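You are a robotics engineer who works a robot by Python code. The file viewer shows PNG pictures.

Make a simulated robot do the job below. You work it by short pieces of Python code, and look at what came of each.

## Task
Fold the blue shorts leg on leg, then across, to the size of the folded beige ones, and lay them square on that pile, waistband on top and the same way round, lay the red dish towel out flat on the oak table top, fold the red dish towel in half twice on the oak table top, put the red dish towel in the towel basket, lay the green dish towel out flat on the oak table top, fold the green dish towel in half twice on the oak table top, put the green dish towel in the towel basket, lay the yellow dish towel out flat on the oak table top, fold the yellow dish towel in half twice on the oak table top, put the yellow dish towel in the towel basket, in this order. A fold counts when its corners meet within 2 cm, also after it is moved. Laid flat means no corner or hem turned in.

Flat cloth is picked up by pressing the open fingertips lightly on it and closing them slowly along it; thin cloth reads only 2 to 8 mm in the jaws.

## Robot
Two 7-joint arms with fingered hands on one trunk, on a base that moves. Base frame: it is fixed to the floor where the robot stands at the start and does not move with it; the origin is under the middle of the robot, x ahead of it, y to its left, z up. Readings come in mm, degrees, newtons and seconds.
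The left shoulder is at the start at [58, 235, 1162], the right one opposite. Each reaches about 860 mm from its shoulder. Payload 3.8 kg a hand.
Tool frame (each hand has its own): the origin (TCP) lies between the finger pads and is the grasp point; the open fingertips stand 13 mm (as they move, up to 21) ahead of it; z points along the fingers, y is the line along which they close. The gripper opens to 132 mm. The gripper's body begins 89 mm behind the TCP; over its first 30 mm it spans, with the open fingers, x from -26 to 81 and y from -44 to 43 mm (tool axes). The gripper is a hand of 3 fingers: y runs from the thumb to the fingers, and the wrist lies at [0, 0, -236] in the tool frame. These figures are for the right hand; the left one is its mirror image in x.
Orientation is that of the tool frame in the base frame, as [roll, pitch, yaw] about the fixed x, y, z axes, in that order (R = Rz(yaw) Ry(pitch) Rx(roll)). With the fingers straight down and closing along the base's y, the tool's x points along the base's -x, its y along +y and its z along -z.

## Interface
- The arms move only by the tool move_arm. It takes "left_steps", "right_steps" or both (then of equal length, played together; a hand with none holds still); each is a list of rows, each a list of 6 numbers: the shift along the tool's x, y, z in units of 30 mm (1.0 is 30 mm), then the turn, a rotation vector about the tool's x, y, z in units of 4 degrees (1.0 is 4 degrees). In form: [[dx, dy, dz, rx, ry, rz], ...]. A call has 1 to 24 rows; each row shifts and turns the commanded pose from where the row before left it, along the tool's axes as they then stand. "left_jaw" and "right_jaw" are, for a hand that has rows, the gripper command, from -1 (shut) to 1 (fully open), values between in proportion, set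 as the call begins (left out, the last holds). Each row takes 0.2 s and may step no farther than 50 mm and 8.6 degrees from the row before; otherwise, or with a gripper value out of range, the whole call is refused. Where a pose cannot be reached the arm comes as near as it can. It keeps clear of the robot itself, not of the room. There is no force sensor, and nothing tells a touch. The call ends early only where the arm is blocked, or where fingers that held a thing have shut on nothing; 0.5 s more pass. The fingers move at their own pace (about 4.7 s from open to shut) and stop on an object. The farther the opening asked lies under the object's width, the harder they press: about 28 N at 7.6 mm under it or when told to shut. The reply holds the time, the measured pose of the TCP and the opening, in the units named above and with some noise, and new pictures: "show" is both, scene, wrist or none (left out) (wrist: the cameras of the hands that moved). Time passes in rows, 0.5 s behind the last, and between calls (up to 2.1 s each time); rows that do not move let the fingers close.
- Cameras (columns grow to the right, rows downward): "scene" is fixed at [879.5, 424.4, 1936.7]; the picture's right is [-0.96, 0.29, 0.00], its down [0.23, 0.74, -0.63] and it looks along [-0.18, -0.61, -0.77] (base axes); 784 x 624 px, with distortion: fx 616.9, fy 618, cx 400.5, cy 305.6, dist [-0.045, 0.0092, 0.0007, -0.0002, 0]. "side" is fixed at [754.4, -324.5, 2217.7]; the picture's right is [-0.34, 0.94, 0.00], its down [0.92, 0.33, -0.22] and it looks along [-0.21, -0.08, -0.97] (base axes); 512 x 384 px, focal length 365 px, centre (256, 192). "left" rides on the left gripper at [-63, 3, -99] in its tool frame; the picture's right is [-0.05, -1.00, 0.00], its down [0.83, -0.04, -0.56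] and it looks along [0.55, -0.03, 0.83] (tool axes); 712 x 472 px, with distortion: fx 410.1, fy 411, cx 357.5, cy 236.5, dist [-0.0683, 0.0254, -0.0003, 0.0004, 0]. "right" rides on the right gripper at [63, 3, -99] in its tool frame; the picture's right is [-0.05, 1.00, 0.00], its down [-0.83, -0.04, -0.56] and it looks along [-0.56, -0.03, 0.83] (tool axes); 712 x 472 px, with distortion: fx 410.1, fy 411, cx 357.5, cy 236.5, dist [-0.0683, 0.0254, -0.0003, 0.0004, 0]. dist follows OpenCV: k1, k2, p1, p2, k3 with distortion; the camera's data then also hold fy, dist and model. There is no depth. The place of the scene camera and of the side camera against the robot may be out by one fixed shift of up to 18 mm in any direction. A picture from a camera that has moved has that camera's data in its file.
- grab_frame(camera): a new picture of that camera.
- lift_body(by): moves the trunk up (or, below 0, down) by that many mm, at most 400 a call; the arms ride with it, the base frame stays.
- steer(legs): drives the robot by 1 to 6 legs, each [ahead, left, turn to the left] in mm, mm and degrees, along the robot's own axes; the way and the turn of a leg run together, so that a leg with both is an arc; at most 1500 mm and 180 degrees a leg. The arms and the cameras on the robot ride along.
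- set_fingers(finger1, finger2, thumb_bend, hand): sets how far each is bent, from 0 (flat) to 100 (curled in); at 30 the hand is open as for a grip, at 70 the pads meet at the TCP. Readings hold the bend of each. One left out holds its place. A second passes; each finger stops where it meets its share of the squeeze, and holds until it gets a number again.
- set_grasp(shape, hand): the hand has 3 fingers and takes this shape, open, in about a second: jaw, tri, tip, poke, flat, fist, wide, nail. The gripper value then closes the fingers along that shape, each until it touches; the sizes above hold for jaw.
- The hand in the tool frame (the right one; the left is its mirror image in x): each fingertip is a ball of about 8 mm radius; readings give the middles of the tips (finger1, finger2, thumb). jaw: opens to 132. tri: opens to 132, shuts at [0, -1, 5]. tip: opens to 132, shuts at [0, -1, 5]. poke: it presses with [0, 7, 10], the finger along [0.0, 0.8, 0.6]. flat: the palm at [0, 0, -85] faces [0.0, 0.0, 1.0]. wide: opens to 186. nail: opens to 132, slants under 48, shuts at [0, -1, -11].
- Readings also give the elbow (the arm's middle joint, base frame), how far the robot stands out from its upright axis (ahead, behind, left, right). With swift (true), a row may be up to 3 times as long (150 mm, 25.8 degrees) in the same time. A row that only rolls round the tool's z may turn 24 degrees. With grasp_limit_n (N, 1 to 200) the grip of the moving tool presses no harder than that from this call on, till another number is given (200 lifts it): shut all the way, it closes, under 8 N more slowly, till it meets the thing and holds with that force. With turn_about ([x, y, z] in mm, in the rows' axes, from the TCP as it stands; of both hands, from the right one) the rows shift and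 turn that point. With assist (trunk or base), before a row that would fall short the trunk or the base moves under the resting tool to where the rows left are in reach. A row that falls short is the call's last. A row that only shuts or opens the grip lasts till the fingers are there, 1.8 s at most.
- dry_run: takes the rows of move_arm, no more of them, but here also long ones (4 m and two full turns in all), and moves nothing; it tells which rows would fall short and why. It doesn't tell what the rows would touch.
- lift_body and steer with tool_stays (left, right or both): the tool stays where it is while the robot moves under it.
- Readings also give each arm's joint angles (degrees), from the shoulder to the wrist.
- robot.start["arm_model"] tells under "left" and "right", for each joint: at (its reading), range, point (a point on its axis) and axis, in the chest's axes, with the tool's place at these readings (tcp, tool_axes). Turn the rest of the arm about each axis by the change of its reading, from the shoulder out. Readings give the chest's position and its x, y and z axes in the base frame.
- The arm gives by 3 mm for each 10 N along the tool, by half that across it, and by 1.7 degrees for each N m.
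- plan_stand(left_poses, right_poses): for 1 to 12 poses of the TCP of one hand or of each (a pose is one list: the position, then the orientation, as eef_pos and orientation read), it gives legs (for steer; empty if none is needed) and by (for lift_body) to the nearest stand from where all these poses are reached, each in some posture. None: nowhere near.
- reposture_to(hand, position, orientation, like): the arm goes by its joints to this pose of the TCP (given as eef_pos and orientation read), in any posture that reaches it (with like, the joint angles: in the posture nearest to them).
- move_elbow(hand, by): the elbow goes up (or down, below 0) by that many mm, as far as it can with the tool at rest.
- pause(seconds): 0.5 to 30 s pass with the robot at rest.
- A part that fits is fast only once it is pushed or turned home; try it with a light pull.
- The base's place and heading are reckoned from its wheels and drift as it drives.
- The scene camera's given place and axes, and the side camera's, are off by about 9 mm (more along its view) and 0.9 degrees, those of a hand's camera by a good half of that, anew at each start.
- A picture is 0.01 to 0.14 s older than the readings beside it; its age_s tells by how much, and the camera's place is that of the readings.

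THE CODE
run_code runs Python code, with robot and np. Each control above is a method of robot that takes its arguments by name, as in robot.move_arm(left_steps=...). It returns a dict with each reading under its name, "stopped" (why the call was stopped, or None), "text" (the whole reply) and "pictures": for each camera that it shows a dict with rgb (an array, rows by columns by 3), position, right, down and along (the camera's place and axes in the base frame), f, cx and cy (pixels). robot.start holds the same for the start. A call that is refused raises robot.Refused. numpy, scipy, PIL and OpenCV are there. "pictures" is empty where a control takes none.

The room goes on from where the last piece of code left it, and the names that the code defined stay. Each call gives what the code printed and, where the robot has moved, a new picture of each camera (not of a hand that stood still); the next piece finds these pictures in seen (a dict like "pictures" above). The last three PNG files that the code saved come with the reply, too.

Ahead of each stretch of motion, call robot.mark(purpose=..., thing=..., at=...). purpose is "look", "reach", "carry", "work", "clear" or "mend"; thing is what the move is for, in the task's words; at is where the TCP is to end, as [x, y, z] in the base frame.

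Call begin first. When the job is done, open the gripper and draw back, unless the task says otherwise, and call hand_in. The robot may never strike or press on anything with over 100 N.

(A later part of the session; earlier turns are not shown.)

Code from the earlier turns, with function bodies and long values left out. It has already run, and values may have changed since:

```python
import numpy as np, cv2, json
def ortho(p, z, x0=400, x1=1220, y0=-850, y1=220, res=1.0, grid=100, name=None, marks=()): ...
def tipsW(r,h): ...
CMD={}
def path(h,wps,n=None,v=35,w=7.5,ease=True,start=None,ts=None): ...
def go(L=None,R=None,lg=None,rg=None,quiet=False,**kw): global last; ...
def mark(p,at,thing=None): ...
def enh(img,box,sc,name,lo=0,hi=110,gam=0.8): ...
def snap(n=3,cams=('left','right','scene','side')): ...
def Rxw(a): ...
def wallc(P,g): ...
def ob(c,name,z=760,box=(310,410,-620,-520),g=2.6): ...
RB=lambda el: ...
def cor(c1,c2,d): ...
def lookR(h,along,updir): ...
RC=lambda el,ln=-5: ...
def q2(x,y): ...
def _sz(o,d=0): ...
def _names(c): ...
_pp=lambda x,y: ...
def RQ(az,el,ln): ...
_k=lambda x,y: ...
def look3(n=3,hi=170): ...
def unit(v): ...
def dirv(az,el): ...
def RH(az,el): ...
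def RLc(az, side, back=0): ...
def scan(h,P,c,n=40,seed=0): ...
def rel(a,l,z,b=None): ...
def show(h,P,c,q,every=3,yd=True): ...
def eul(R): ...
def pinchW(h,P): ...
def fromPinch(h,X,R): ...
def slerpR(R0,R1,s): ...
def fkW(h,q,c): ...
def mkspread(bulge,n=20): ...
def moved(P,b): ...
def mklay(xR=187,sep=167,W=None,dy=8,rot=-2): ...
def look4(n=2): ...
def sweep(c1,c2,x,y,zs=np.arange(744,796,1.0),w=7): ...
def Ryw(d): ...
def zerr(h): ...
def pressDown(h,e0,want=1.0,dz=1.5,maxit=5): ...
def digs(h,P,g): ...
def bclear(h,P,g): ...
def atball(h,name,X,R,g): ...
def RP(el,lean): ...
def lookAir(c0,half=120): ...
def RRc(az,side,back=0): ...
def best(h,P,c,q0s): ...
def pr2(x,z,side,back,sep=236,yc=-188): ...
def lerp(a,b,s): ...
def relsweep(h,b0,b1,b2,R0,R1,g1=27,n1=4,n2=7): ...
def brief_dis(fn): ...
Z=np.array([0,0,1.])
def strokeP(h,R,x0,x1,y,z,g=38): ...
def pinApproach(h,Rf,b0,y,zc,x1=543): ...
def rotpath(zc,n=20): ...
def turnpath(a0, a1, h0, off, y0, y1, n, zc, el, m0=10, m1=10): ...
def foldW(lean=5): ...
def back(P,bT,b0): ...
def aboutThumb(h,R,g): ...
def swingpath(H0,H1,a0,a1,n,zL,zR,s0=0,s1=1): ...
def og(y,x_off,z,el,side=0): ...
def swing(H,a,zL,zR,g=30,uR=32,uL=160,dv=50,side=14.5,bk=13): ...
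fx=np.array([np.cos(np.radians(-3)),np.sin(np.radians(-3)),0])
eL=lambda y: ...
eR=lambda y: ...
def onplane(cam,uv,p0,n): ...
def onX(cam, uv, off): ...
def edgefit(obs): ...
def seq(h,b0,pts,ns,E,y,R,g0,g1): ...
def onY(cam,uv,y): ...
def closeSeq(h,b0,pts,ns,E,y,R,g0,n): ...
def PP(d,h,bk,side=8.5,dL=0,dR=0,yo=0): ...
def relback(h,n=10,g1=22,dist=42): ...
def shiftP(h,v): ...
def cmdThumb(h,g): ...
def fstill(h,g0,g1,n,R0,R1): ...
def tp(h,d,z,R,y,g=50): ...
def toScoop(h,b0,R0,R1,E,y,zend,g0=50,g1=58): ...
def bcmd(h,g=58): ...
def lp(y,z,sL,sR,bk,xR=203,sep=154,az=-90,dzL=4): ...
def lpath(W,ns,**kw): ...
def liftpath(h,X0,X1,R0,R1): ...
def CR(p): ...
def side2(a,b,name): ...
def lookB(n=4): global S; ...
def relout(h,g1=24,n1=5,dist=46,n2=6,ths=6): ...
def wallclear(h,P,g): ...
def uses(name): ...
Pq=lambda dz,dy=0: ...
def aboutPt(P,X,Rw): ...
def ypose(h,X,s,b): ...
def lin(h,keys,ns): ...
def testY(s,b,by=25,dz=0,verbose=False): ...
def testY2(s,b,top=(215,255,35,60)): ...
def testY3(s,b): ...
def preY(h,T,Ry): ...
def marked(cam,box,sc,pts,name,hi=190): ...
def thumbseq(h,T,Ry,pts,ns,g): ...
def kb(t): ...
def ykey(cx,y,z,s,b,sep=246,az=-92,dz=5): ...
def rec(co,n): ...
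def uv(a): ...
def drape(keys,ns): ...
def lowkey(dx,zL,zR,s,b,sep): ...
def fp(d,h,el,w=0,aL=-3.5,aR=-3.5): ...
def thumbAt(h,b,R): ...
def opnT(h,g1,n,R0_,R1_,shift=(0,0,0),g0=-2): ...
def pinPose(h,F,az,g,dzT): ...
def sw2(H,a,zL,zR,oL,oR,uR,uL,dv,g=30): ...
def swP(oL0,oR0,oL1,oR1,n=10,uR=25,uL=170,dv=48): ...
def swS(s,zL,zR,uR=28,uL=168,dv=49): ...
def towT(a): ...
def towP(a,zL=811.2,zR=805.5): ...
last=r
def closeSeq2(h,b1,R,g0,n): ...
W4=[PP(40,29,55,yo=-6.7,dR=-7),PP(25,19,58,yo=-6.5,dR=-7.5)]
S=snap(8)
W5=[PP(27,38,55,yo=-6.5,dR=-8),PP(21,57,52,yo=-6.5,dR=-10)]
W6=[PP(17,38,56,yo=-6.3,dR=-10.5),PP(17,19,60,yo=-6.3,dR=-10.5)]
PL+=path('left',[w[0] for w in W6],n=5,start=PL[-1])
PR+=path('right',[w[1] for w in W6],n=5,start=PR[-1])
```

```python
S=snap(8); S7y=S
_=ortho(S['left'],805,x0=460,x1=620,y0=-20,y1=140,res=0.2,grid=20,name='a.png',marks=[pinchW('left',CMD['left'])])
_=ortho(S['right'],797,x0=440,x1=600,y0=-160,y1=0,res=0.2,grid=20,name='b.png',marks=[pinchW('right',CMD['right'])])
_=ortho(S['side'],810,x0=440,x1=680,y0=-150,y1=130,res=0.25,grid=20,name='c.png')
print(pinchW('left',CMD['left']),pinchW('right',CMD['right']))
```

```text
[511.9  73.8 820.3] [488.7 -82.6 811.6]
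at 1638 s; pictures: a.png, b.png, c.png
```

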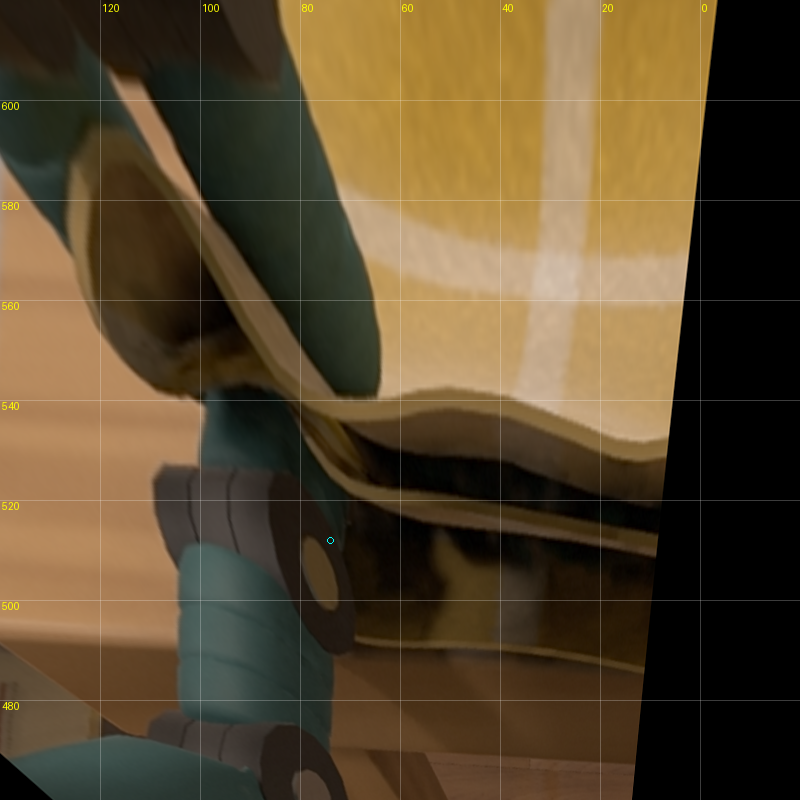

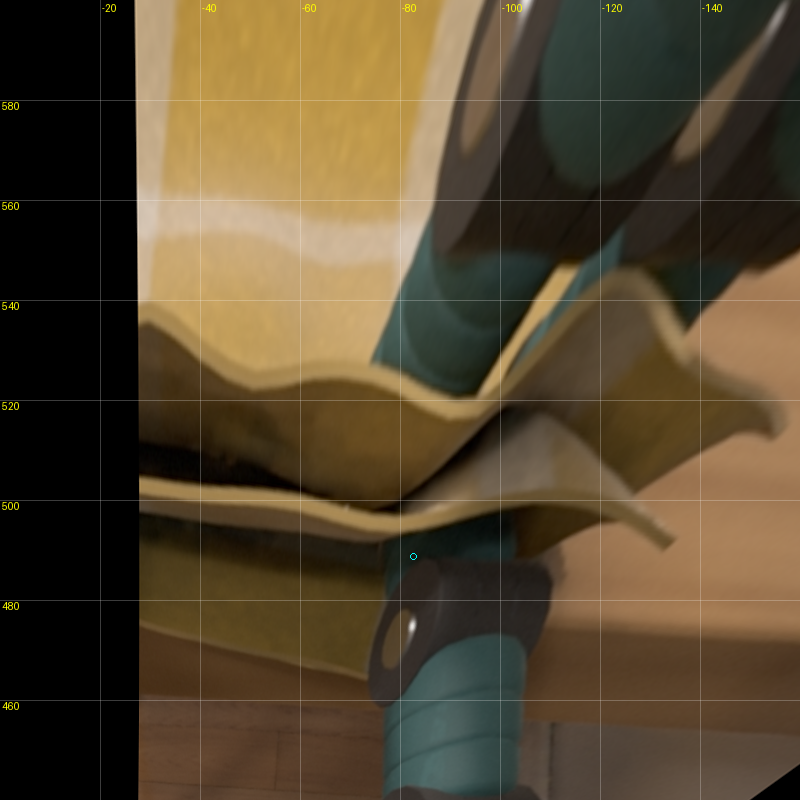

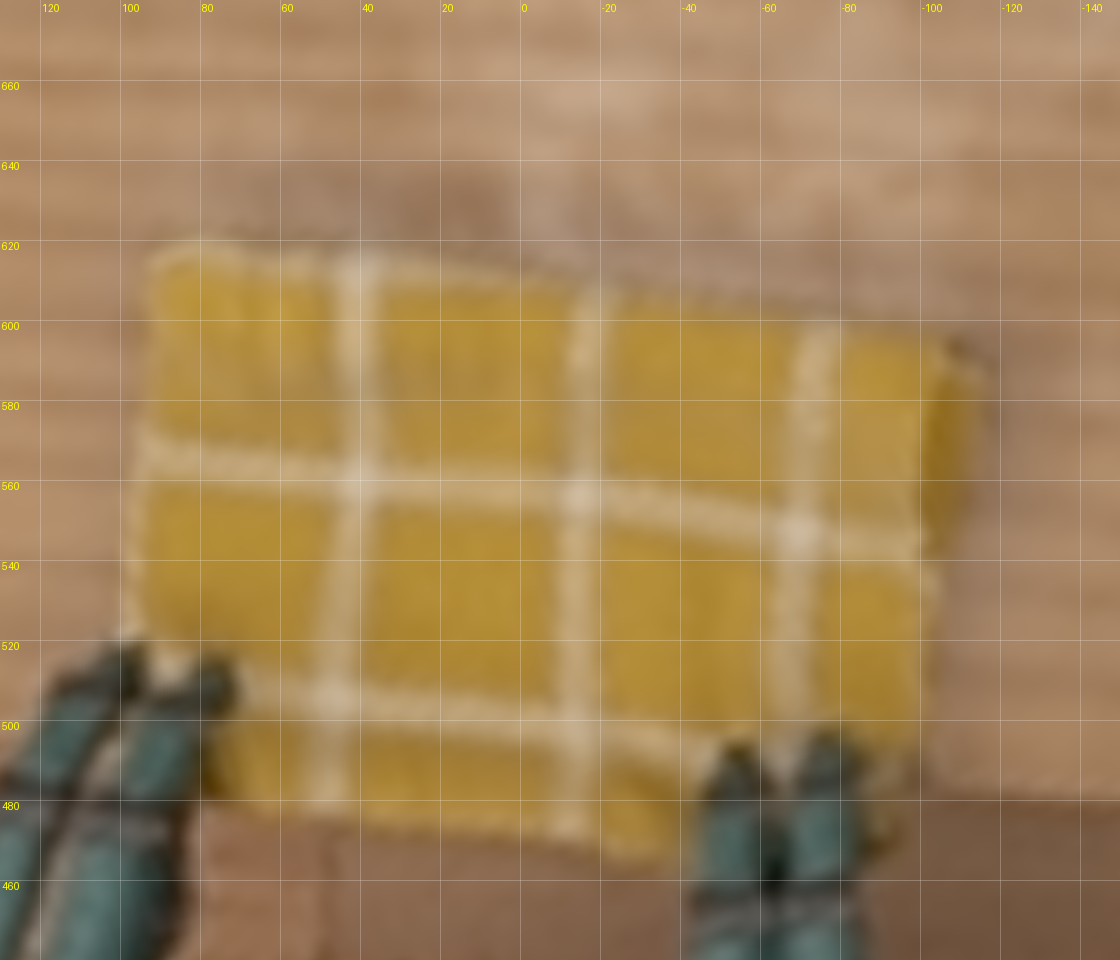

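```python
print(tipsW(last,'left'),tipsW(last,'right'))
S=snap(6)
ortho(S['side'],808,x0=440,x1=680,y0=-150,y1=120,res=0.25,grid=20,name='c.png')
enh(S['right']['rgb'],(150,0,560,340),2.6,'a.png',hi=200)
enh(S['left']['rgb'],(150,0,560,340),2.6,'b.png',hi=200)
```

```text
[[514.9  60.8 826.6]
 [519.   84.6 824.3]
 [510.4  73.7 817.8]] [[489.2 -71.2 815. ]
 [492.8 -94.4 814.2]
 [484.5 -82.4 807. ]]
at 1638 s; pictures: c.png, a.png, b.png
```

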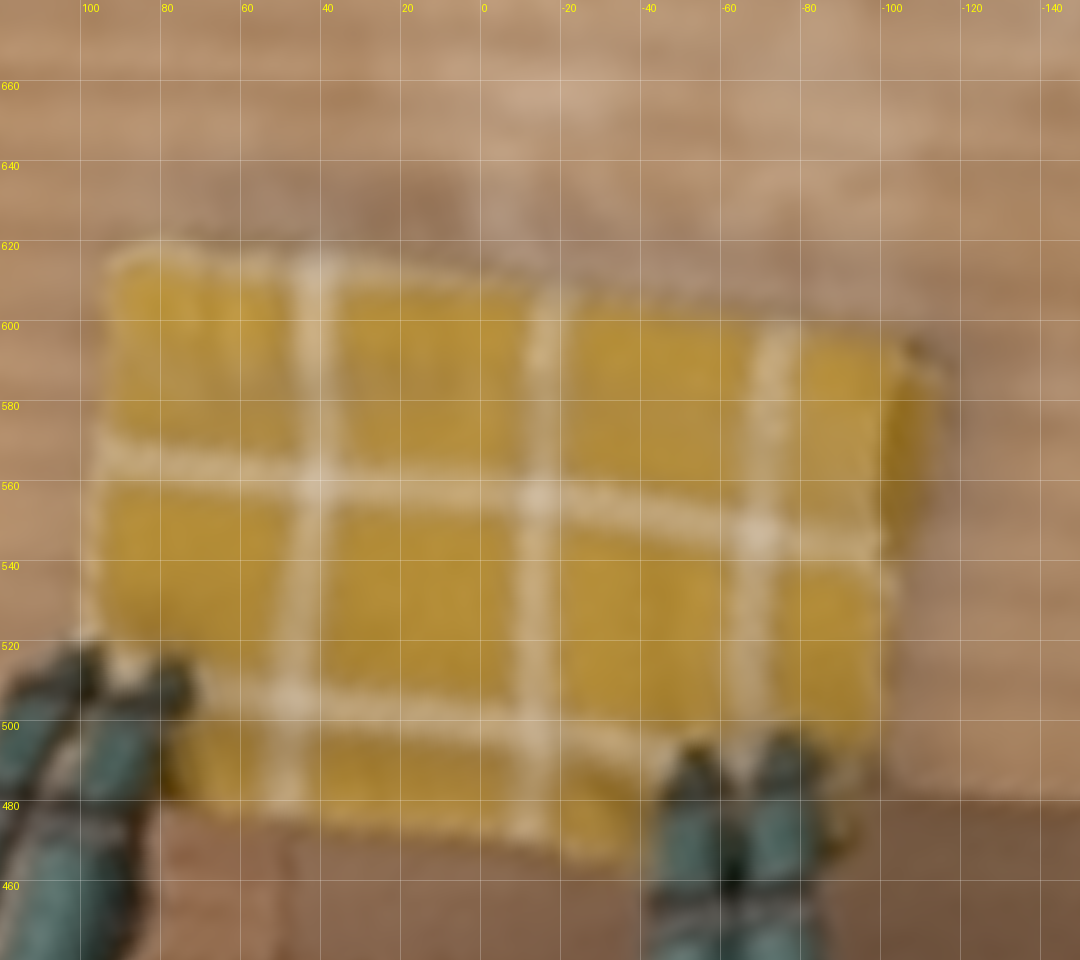

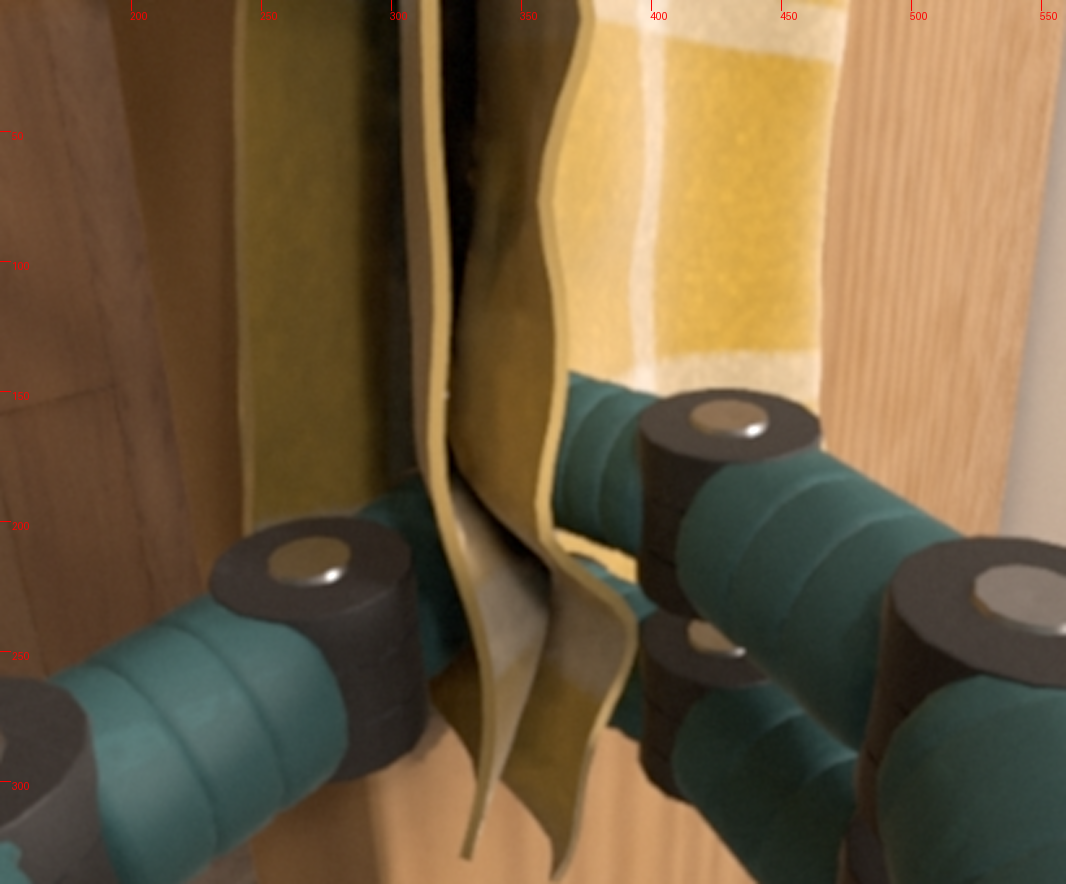

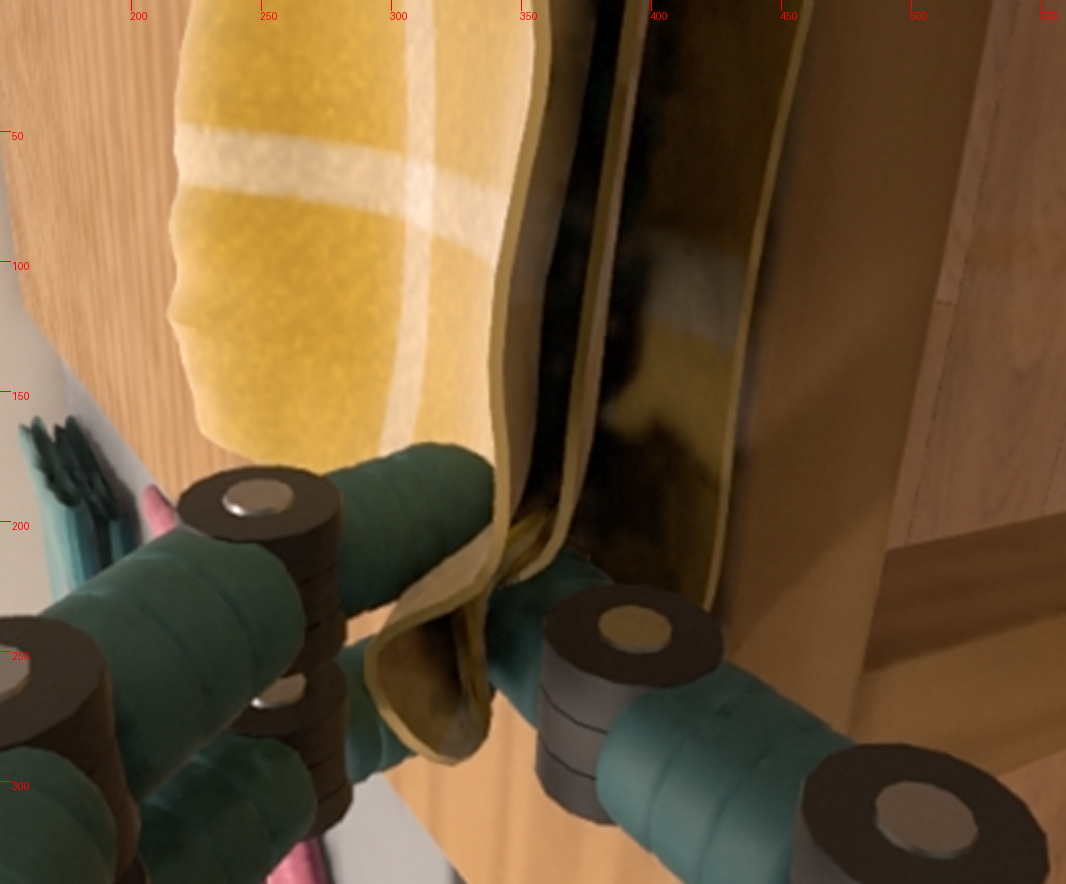

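```python
RLa,RRa=CMD['left'][1],CMD['right'][1]
for h_ in('left','right'): print(last[h_+'_fingertips'])
PL=opnT('left',26,8,RLa,RLa,g0=-5.5); PR=opnT('right',26,8,RRa,RRa,g0=-5.5)
print(np.round([p[0] for p in PL],1),CMD['left'][0])
print(np.round([p[0] for p in PR],1),CMD['right'][0])
```

```text
[[-12.1, 6.4, 6.1], [12.2, 5.8, 6.1], [0.4, -3.8, 4.2]]
[[11.5, 2.6, 5.7], [-11.9, 4.3, 6.8], [0.2, -6.4, 4.4]]
[[510.3  74.4 826.6]
 [511.7  74.3 829. ]
 [513.1  74.2 831.4]
 [514.5  74.2 833.9]
 [515.9  74.1 836.3]
 [517.2  74.  838.5]
 [517.2  74.  838.5]
 [517.2  74.  838.5]] [508.4  74.7 824.1]
[[484.3 -83.  815.8]
 [485.7 -83.1 818.2]
 [487.1 -83.2 820.6]
 [488.5 -83.2 823.1]
 [489.9 -83.3 825.5]
 [491.2 -83.4 827.7]
 [491.2 -83.4 827.7]
 [491.2 -83.4 827.7]] [483.7 -83.2 814.4]
at 1638 s; pictures: none, as the robot has not moved
```

```python
mark('clear',PR[-1][0])
go(PL,PR,lg=26,rg=26)
print(tipsW(last,'left'),tipsW(last,'right'))
S=snap(5)
ortho(S['side'],808,x0=440,x1=680,y0=-150,y1=120,res=0.25,grid=20,name='c.png')
enh(S['right']['rgb'],(150,0,560,340),2.6,'a.png',hi=200)
enh(S['left']['rgb'],(150,0,560,340),2.6,'b.png',hi=200)
```

```text
t 1640.4 stopped None base [-7.5, 2.7, -5.0] chest [6.2, 1.6, 1147.5] trunk [-443.0, 39.0]
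  left [517.2, 73.9, 837.8] [119.8, 4.1, 79.6] gap 27.3 q [ 60.  53. -73. 126.  -6. -77.  94.] el [ 297.  414. 1004.]
  right [491.6, -84.2, 827.6] [119.7, -4.3, 94.4] gap 28.5 q [ 73.  43. -87. 121.  -5. -81. 103.] el [ 278. -398. 1021.]
  err left [ 0.  -0.1 -0.7] [ 0.1  0.  -0. ] gap 27.3 tipz [853.7 852.3 815.8]
  err right [ 0.4 -0.8 -0.1] [ 0.1 -0.   0. ] gap 28.5 tipz [844.  844.  805.6]
[[530.1  61.3 853.7]
 [534.2  83.5 852.3]
 [509.1  73.7 815.8]] [[505.5 -72.7 844. ]
 [507.4 -96.3 844. ]
 [482.9 -83.2 805.6]]
at 1640 s; pictures: scene, right, left, side, c.png, a.png, b.png
```

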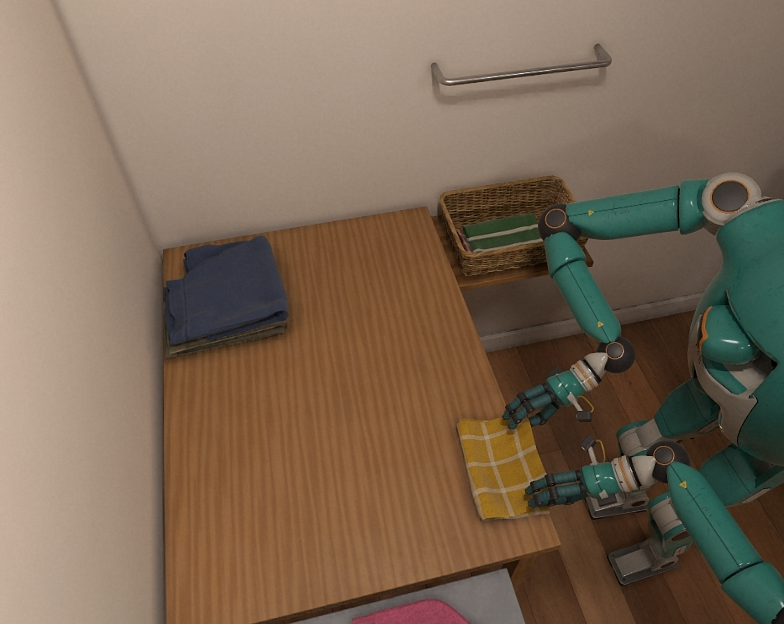

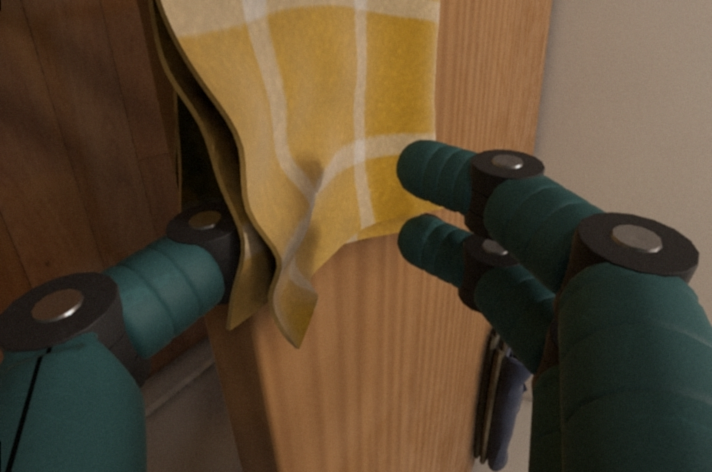

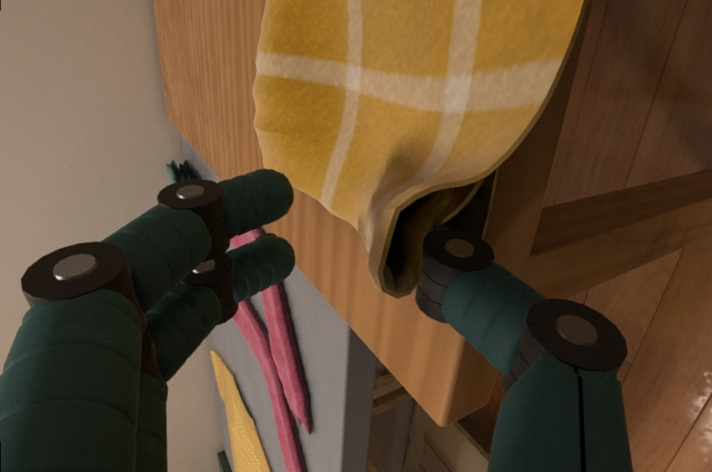

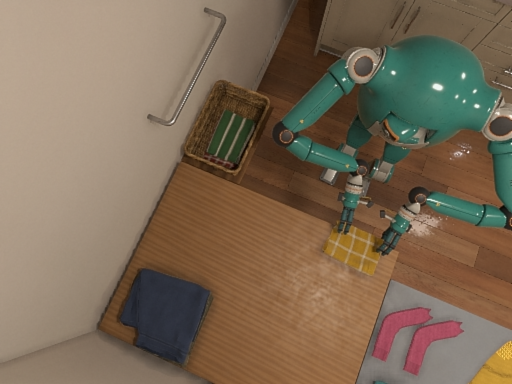

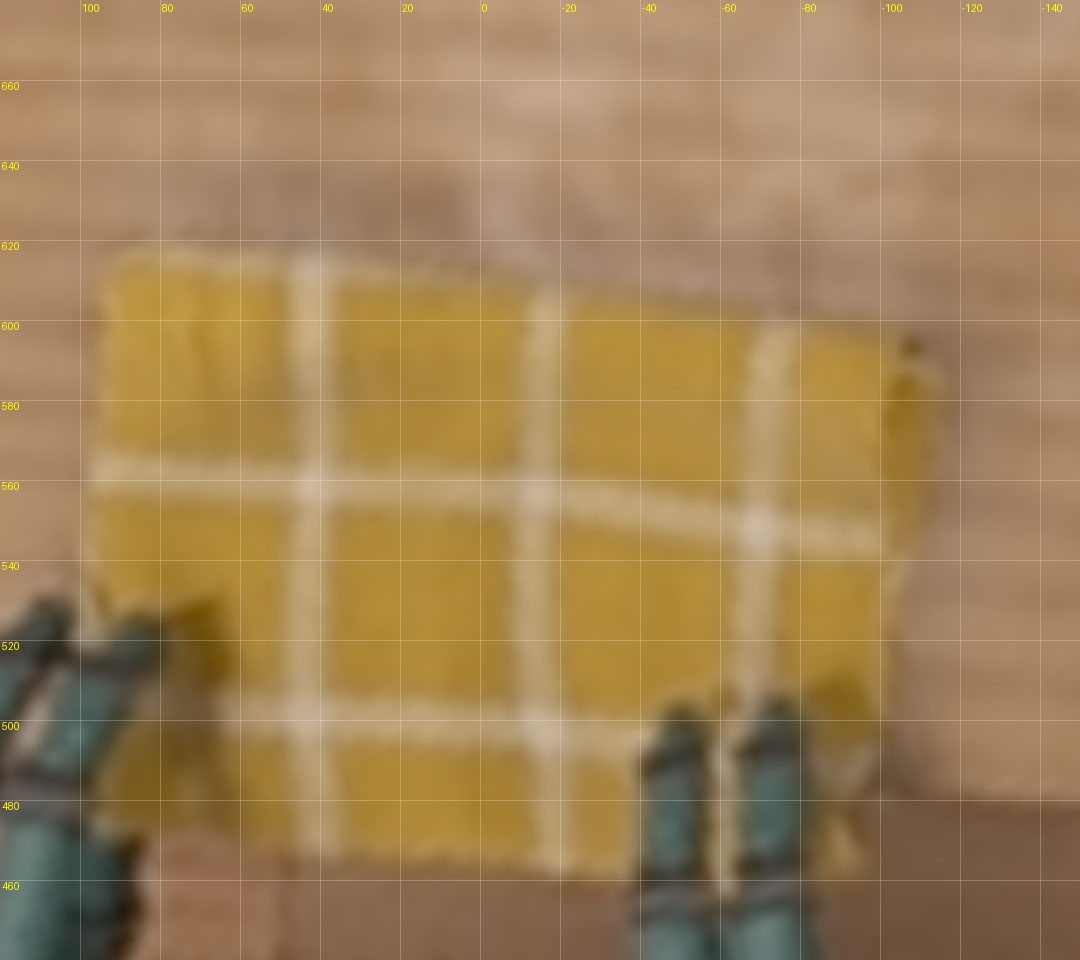

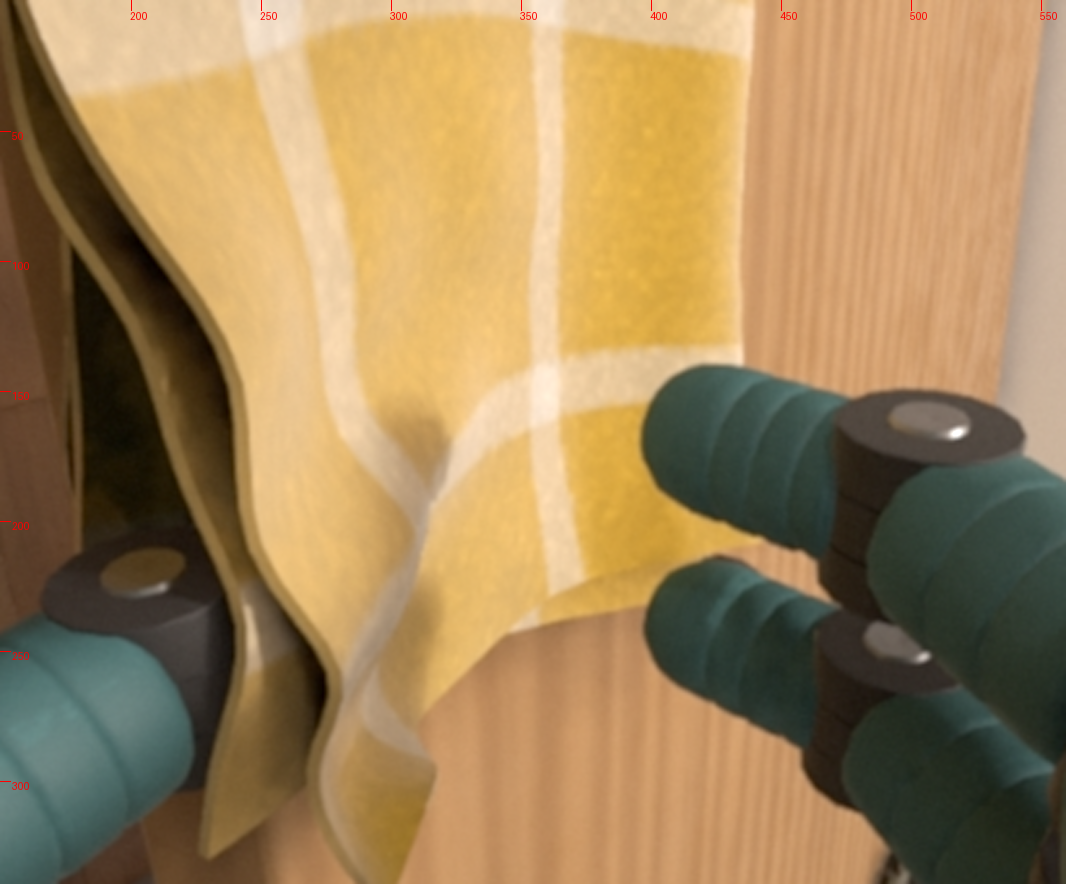

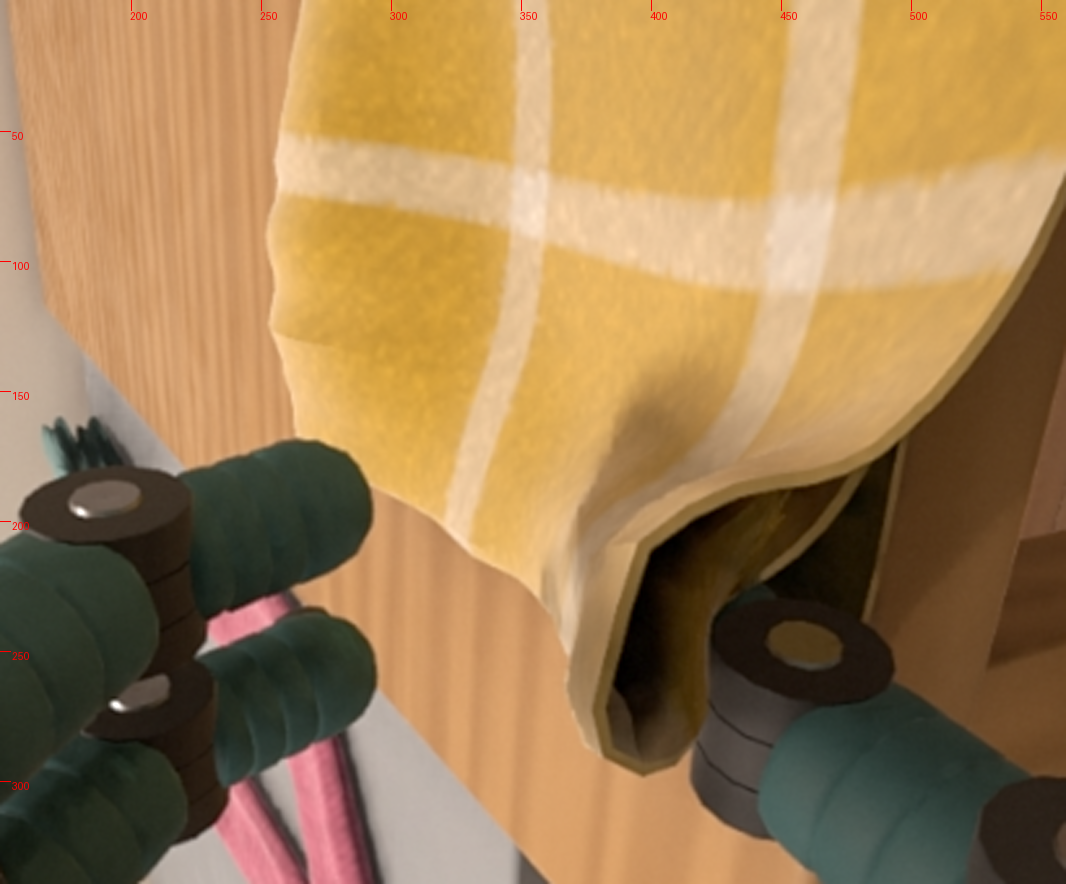

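```python
bL_=tipsW(last,'left')[2].copy(); bR_=tipsW(last,'right')[2].copy()
ds_=[3,9,17,25]
PL=[thumbAt('left',bL_-fx*d_+Z*0.5,RLa) for d_ in ds_]; PR=[thumbAt('right',bR_-fx*d_+Z*0.5,RRa) for d_ in ds_]
go(PL,PR,quiet=True)
print(tipsW(last,'left')[2],tipsW(last,'right')[2])
S=snap(5)
ortho(S['side'],808,x0=440,x1=680,y0=-150,y1=120,res=0.25,grid=20,name='c.png')
enh(S['right']['rgb'],(100,0,560,380),2.3,'a.png',hi=200)
enh(S['left']['rgb'],(150,0,610,380),2.3,'b.png',hi=200)
```

```text
err left [ 0.3 -0.4  0.1] [ 0.1  0.  -0. ] gap 26.5 tipz [854.3 852.9 817.1]
  err right [ 0.9 -0.1  0.2] [ 0.1 -0.   0.1] gap 26.5 tipz [844.7 844.7 807.5]
[484.6  75.6 817.1] [460.2 -82.2 807.5]
at 1642 s; pictures: scene, right, left, side, c.png, a.png, b.png
```

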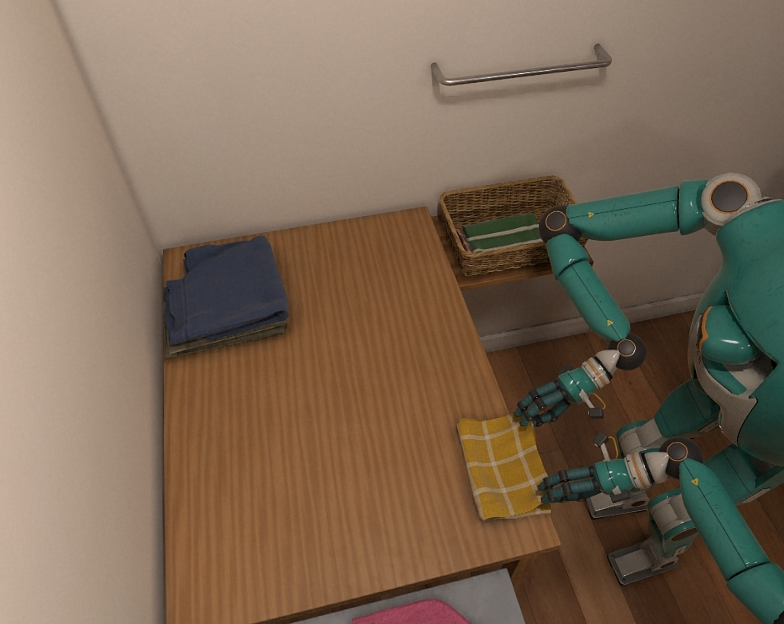

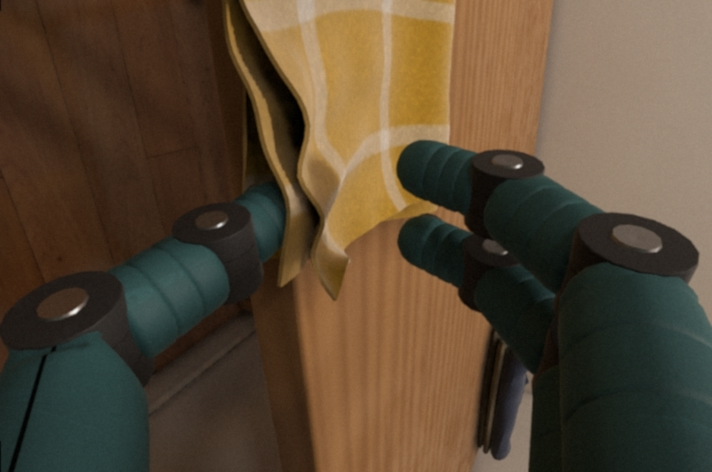

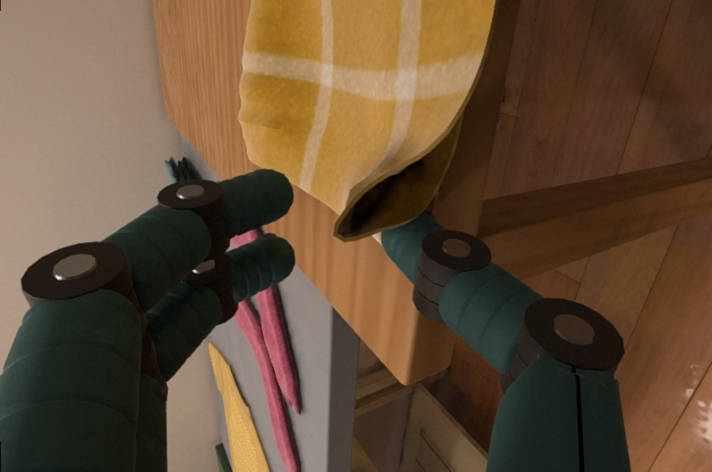

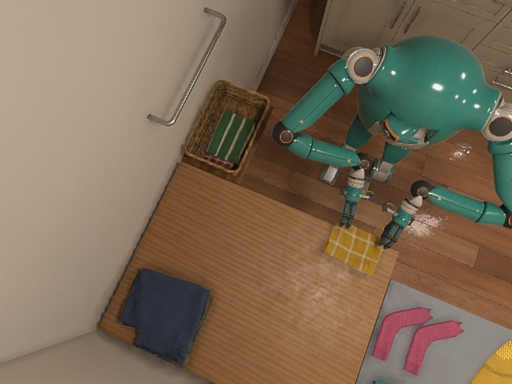

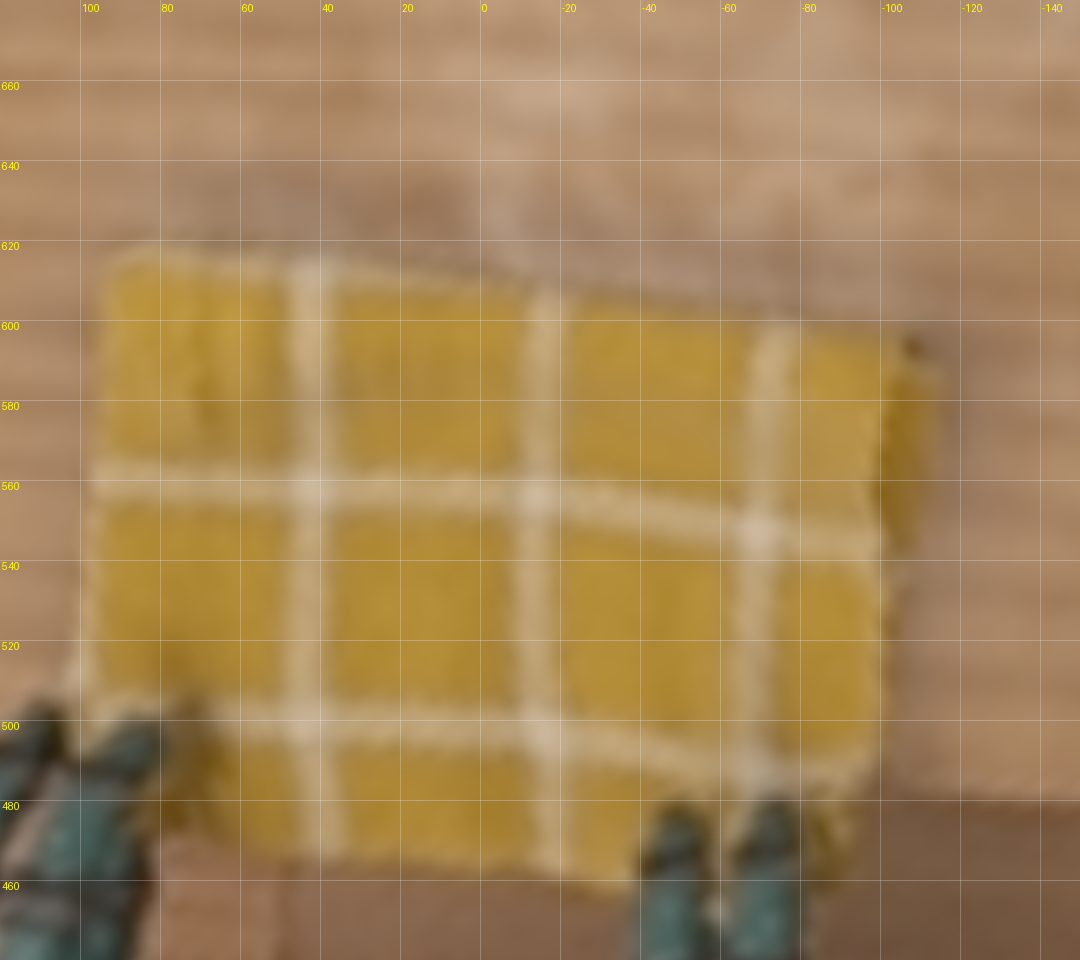

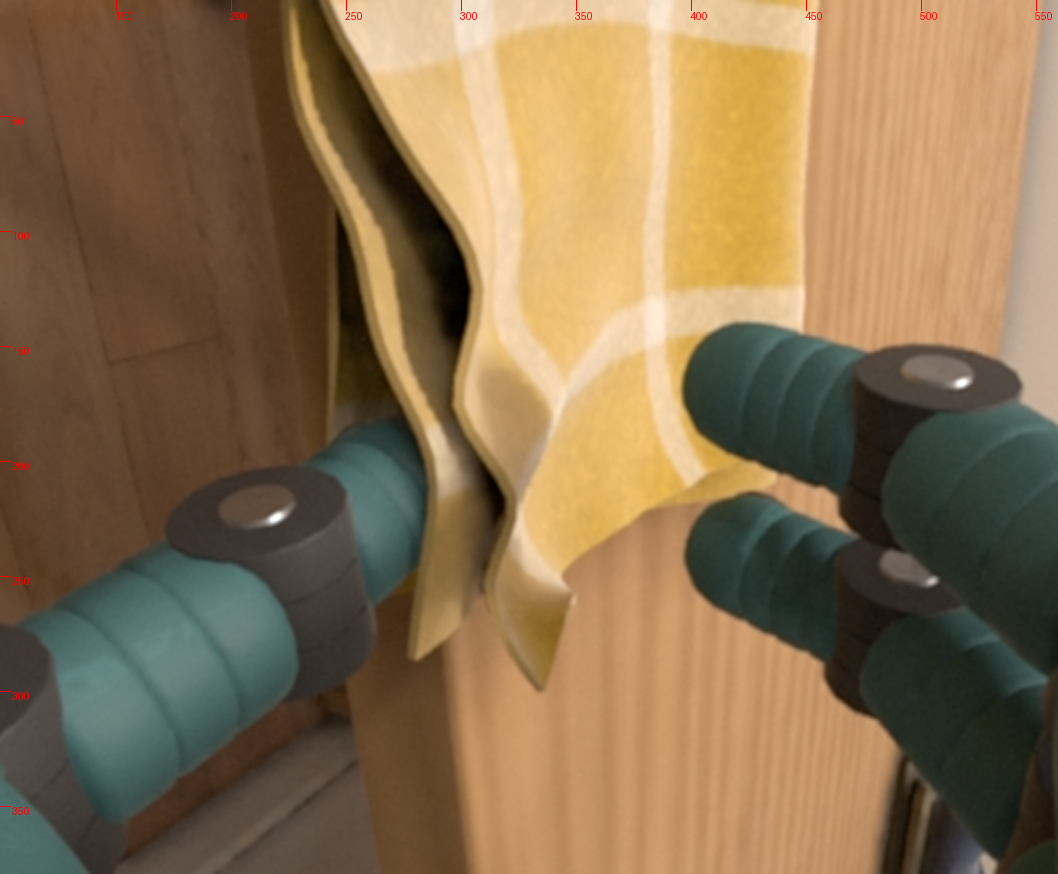

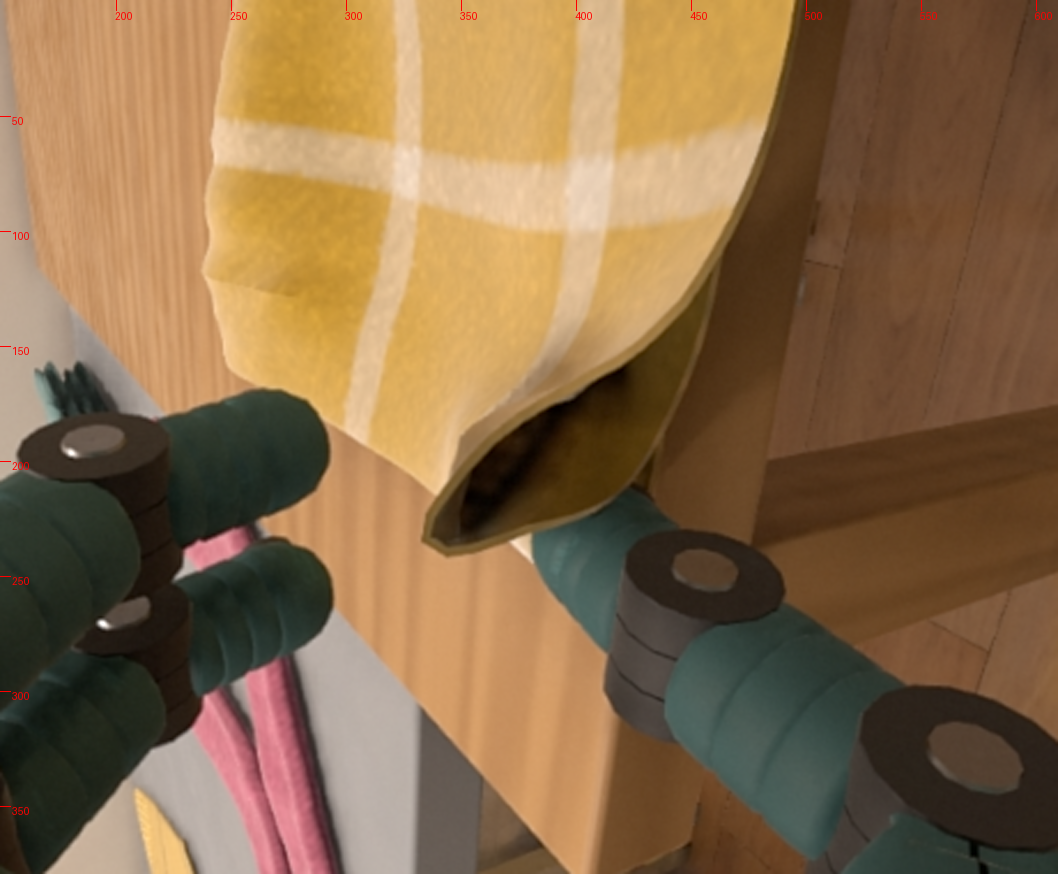

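```python
bL_=tipsW(last,'left')[2].copy(); bR_=tipsW(last,'right')[2].copy()
pts_=[(6,-1.5),(13,-4),(21,-6),(29,-6),(35,-4)]
PL=[thumbAt('left',bL_-fx*d_+Z*z_,RLa) for d_,z_ in pts_]; PR=[thumbAt('right',bR_-fx*d_+Z*z_*0.8,RRa) for d_,z_ in pts_]
go(PL,PR,quiet=True)
print(tipsW(last,'left')[2],tipsW(last,'right')[2])
S=snap(6); S_rel=S
ortho(S['side'],808,x0=440,x1=680,y0=-150,y1=120,res=0.25,grid=20,name='c.png')
enh(S['right']['rgb'],(170,0,520,300),3.0,'a.png',hi=200)
enh(S['left']['rgb'],(190,0,540,300),3.0,'b.png',hi=200)
```

```text
err left [ 0.2  0.  -0.7] [ 0.1  0.  -0. ] gap 26.5 tipz [849.6 848.2 812.4]
  err right [ 0.4 -0.5 -0.6] [-0.  -0.   0.1] gap 26.5 tipz [840.8 840.9 803.7]
[449.8  77.5 812.4] [425.7 -80.9 803.7]
at 1643 s; pictures: scene, right, left, side, c.png, a.png, b.png
```

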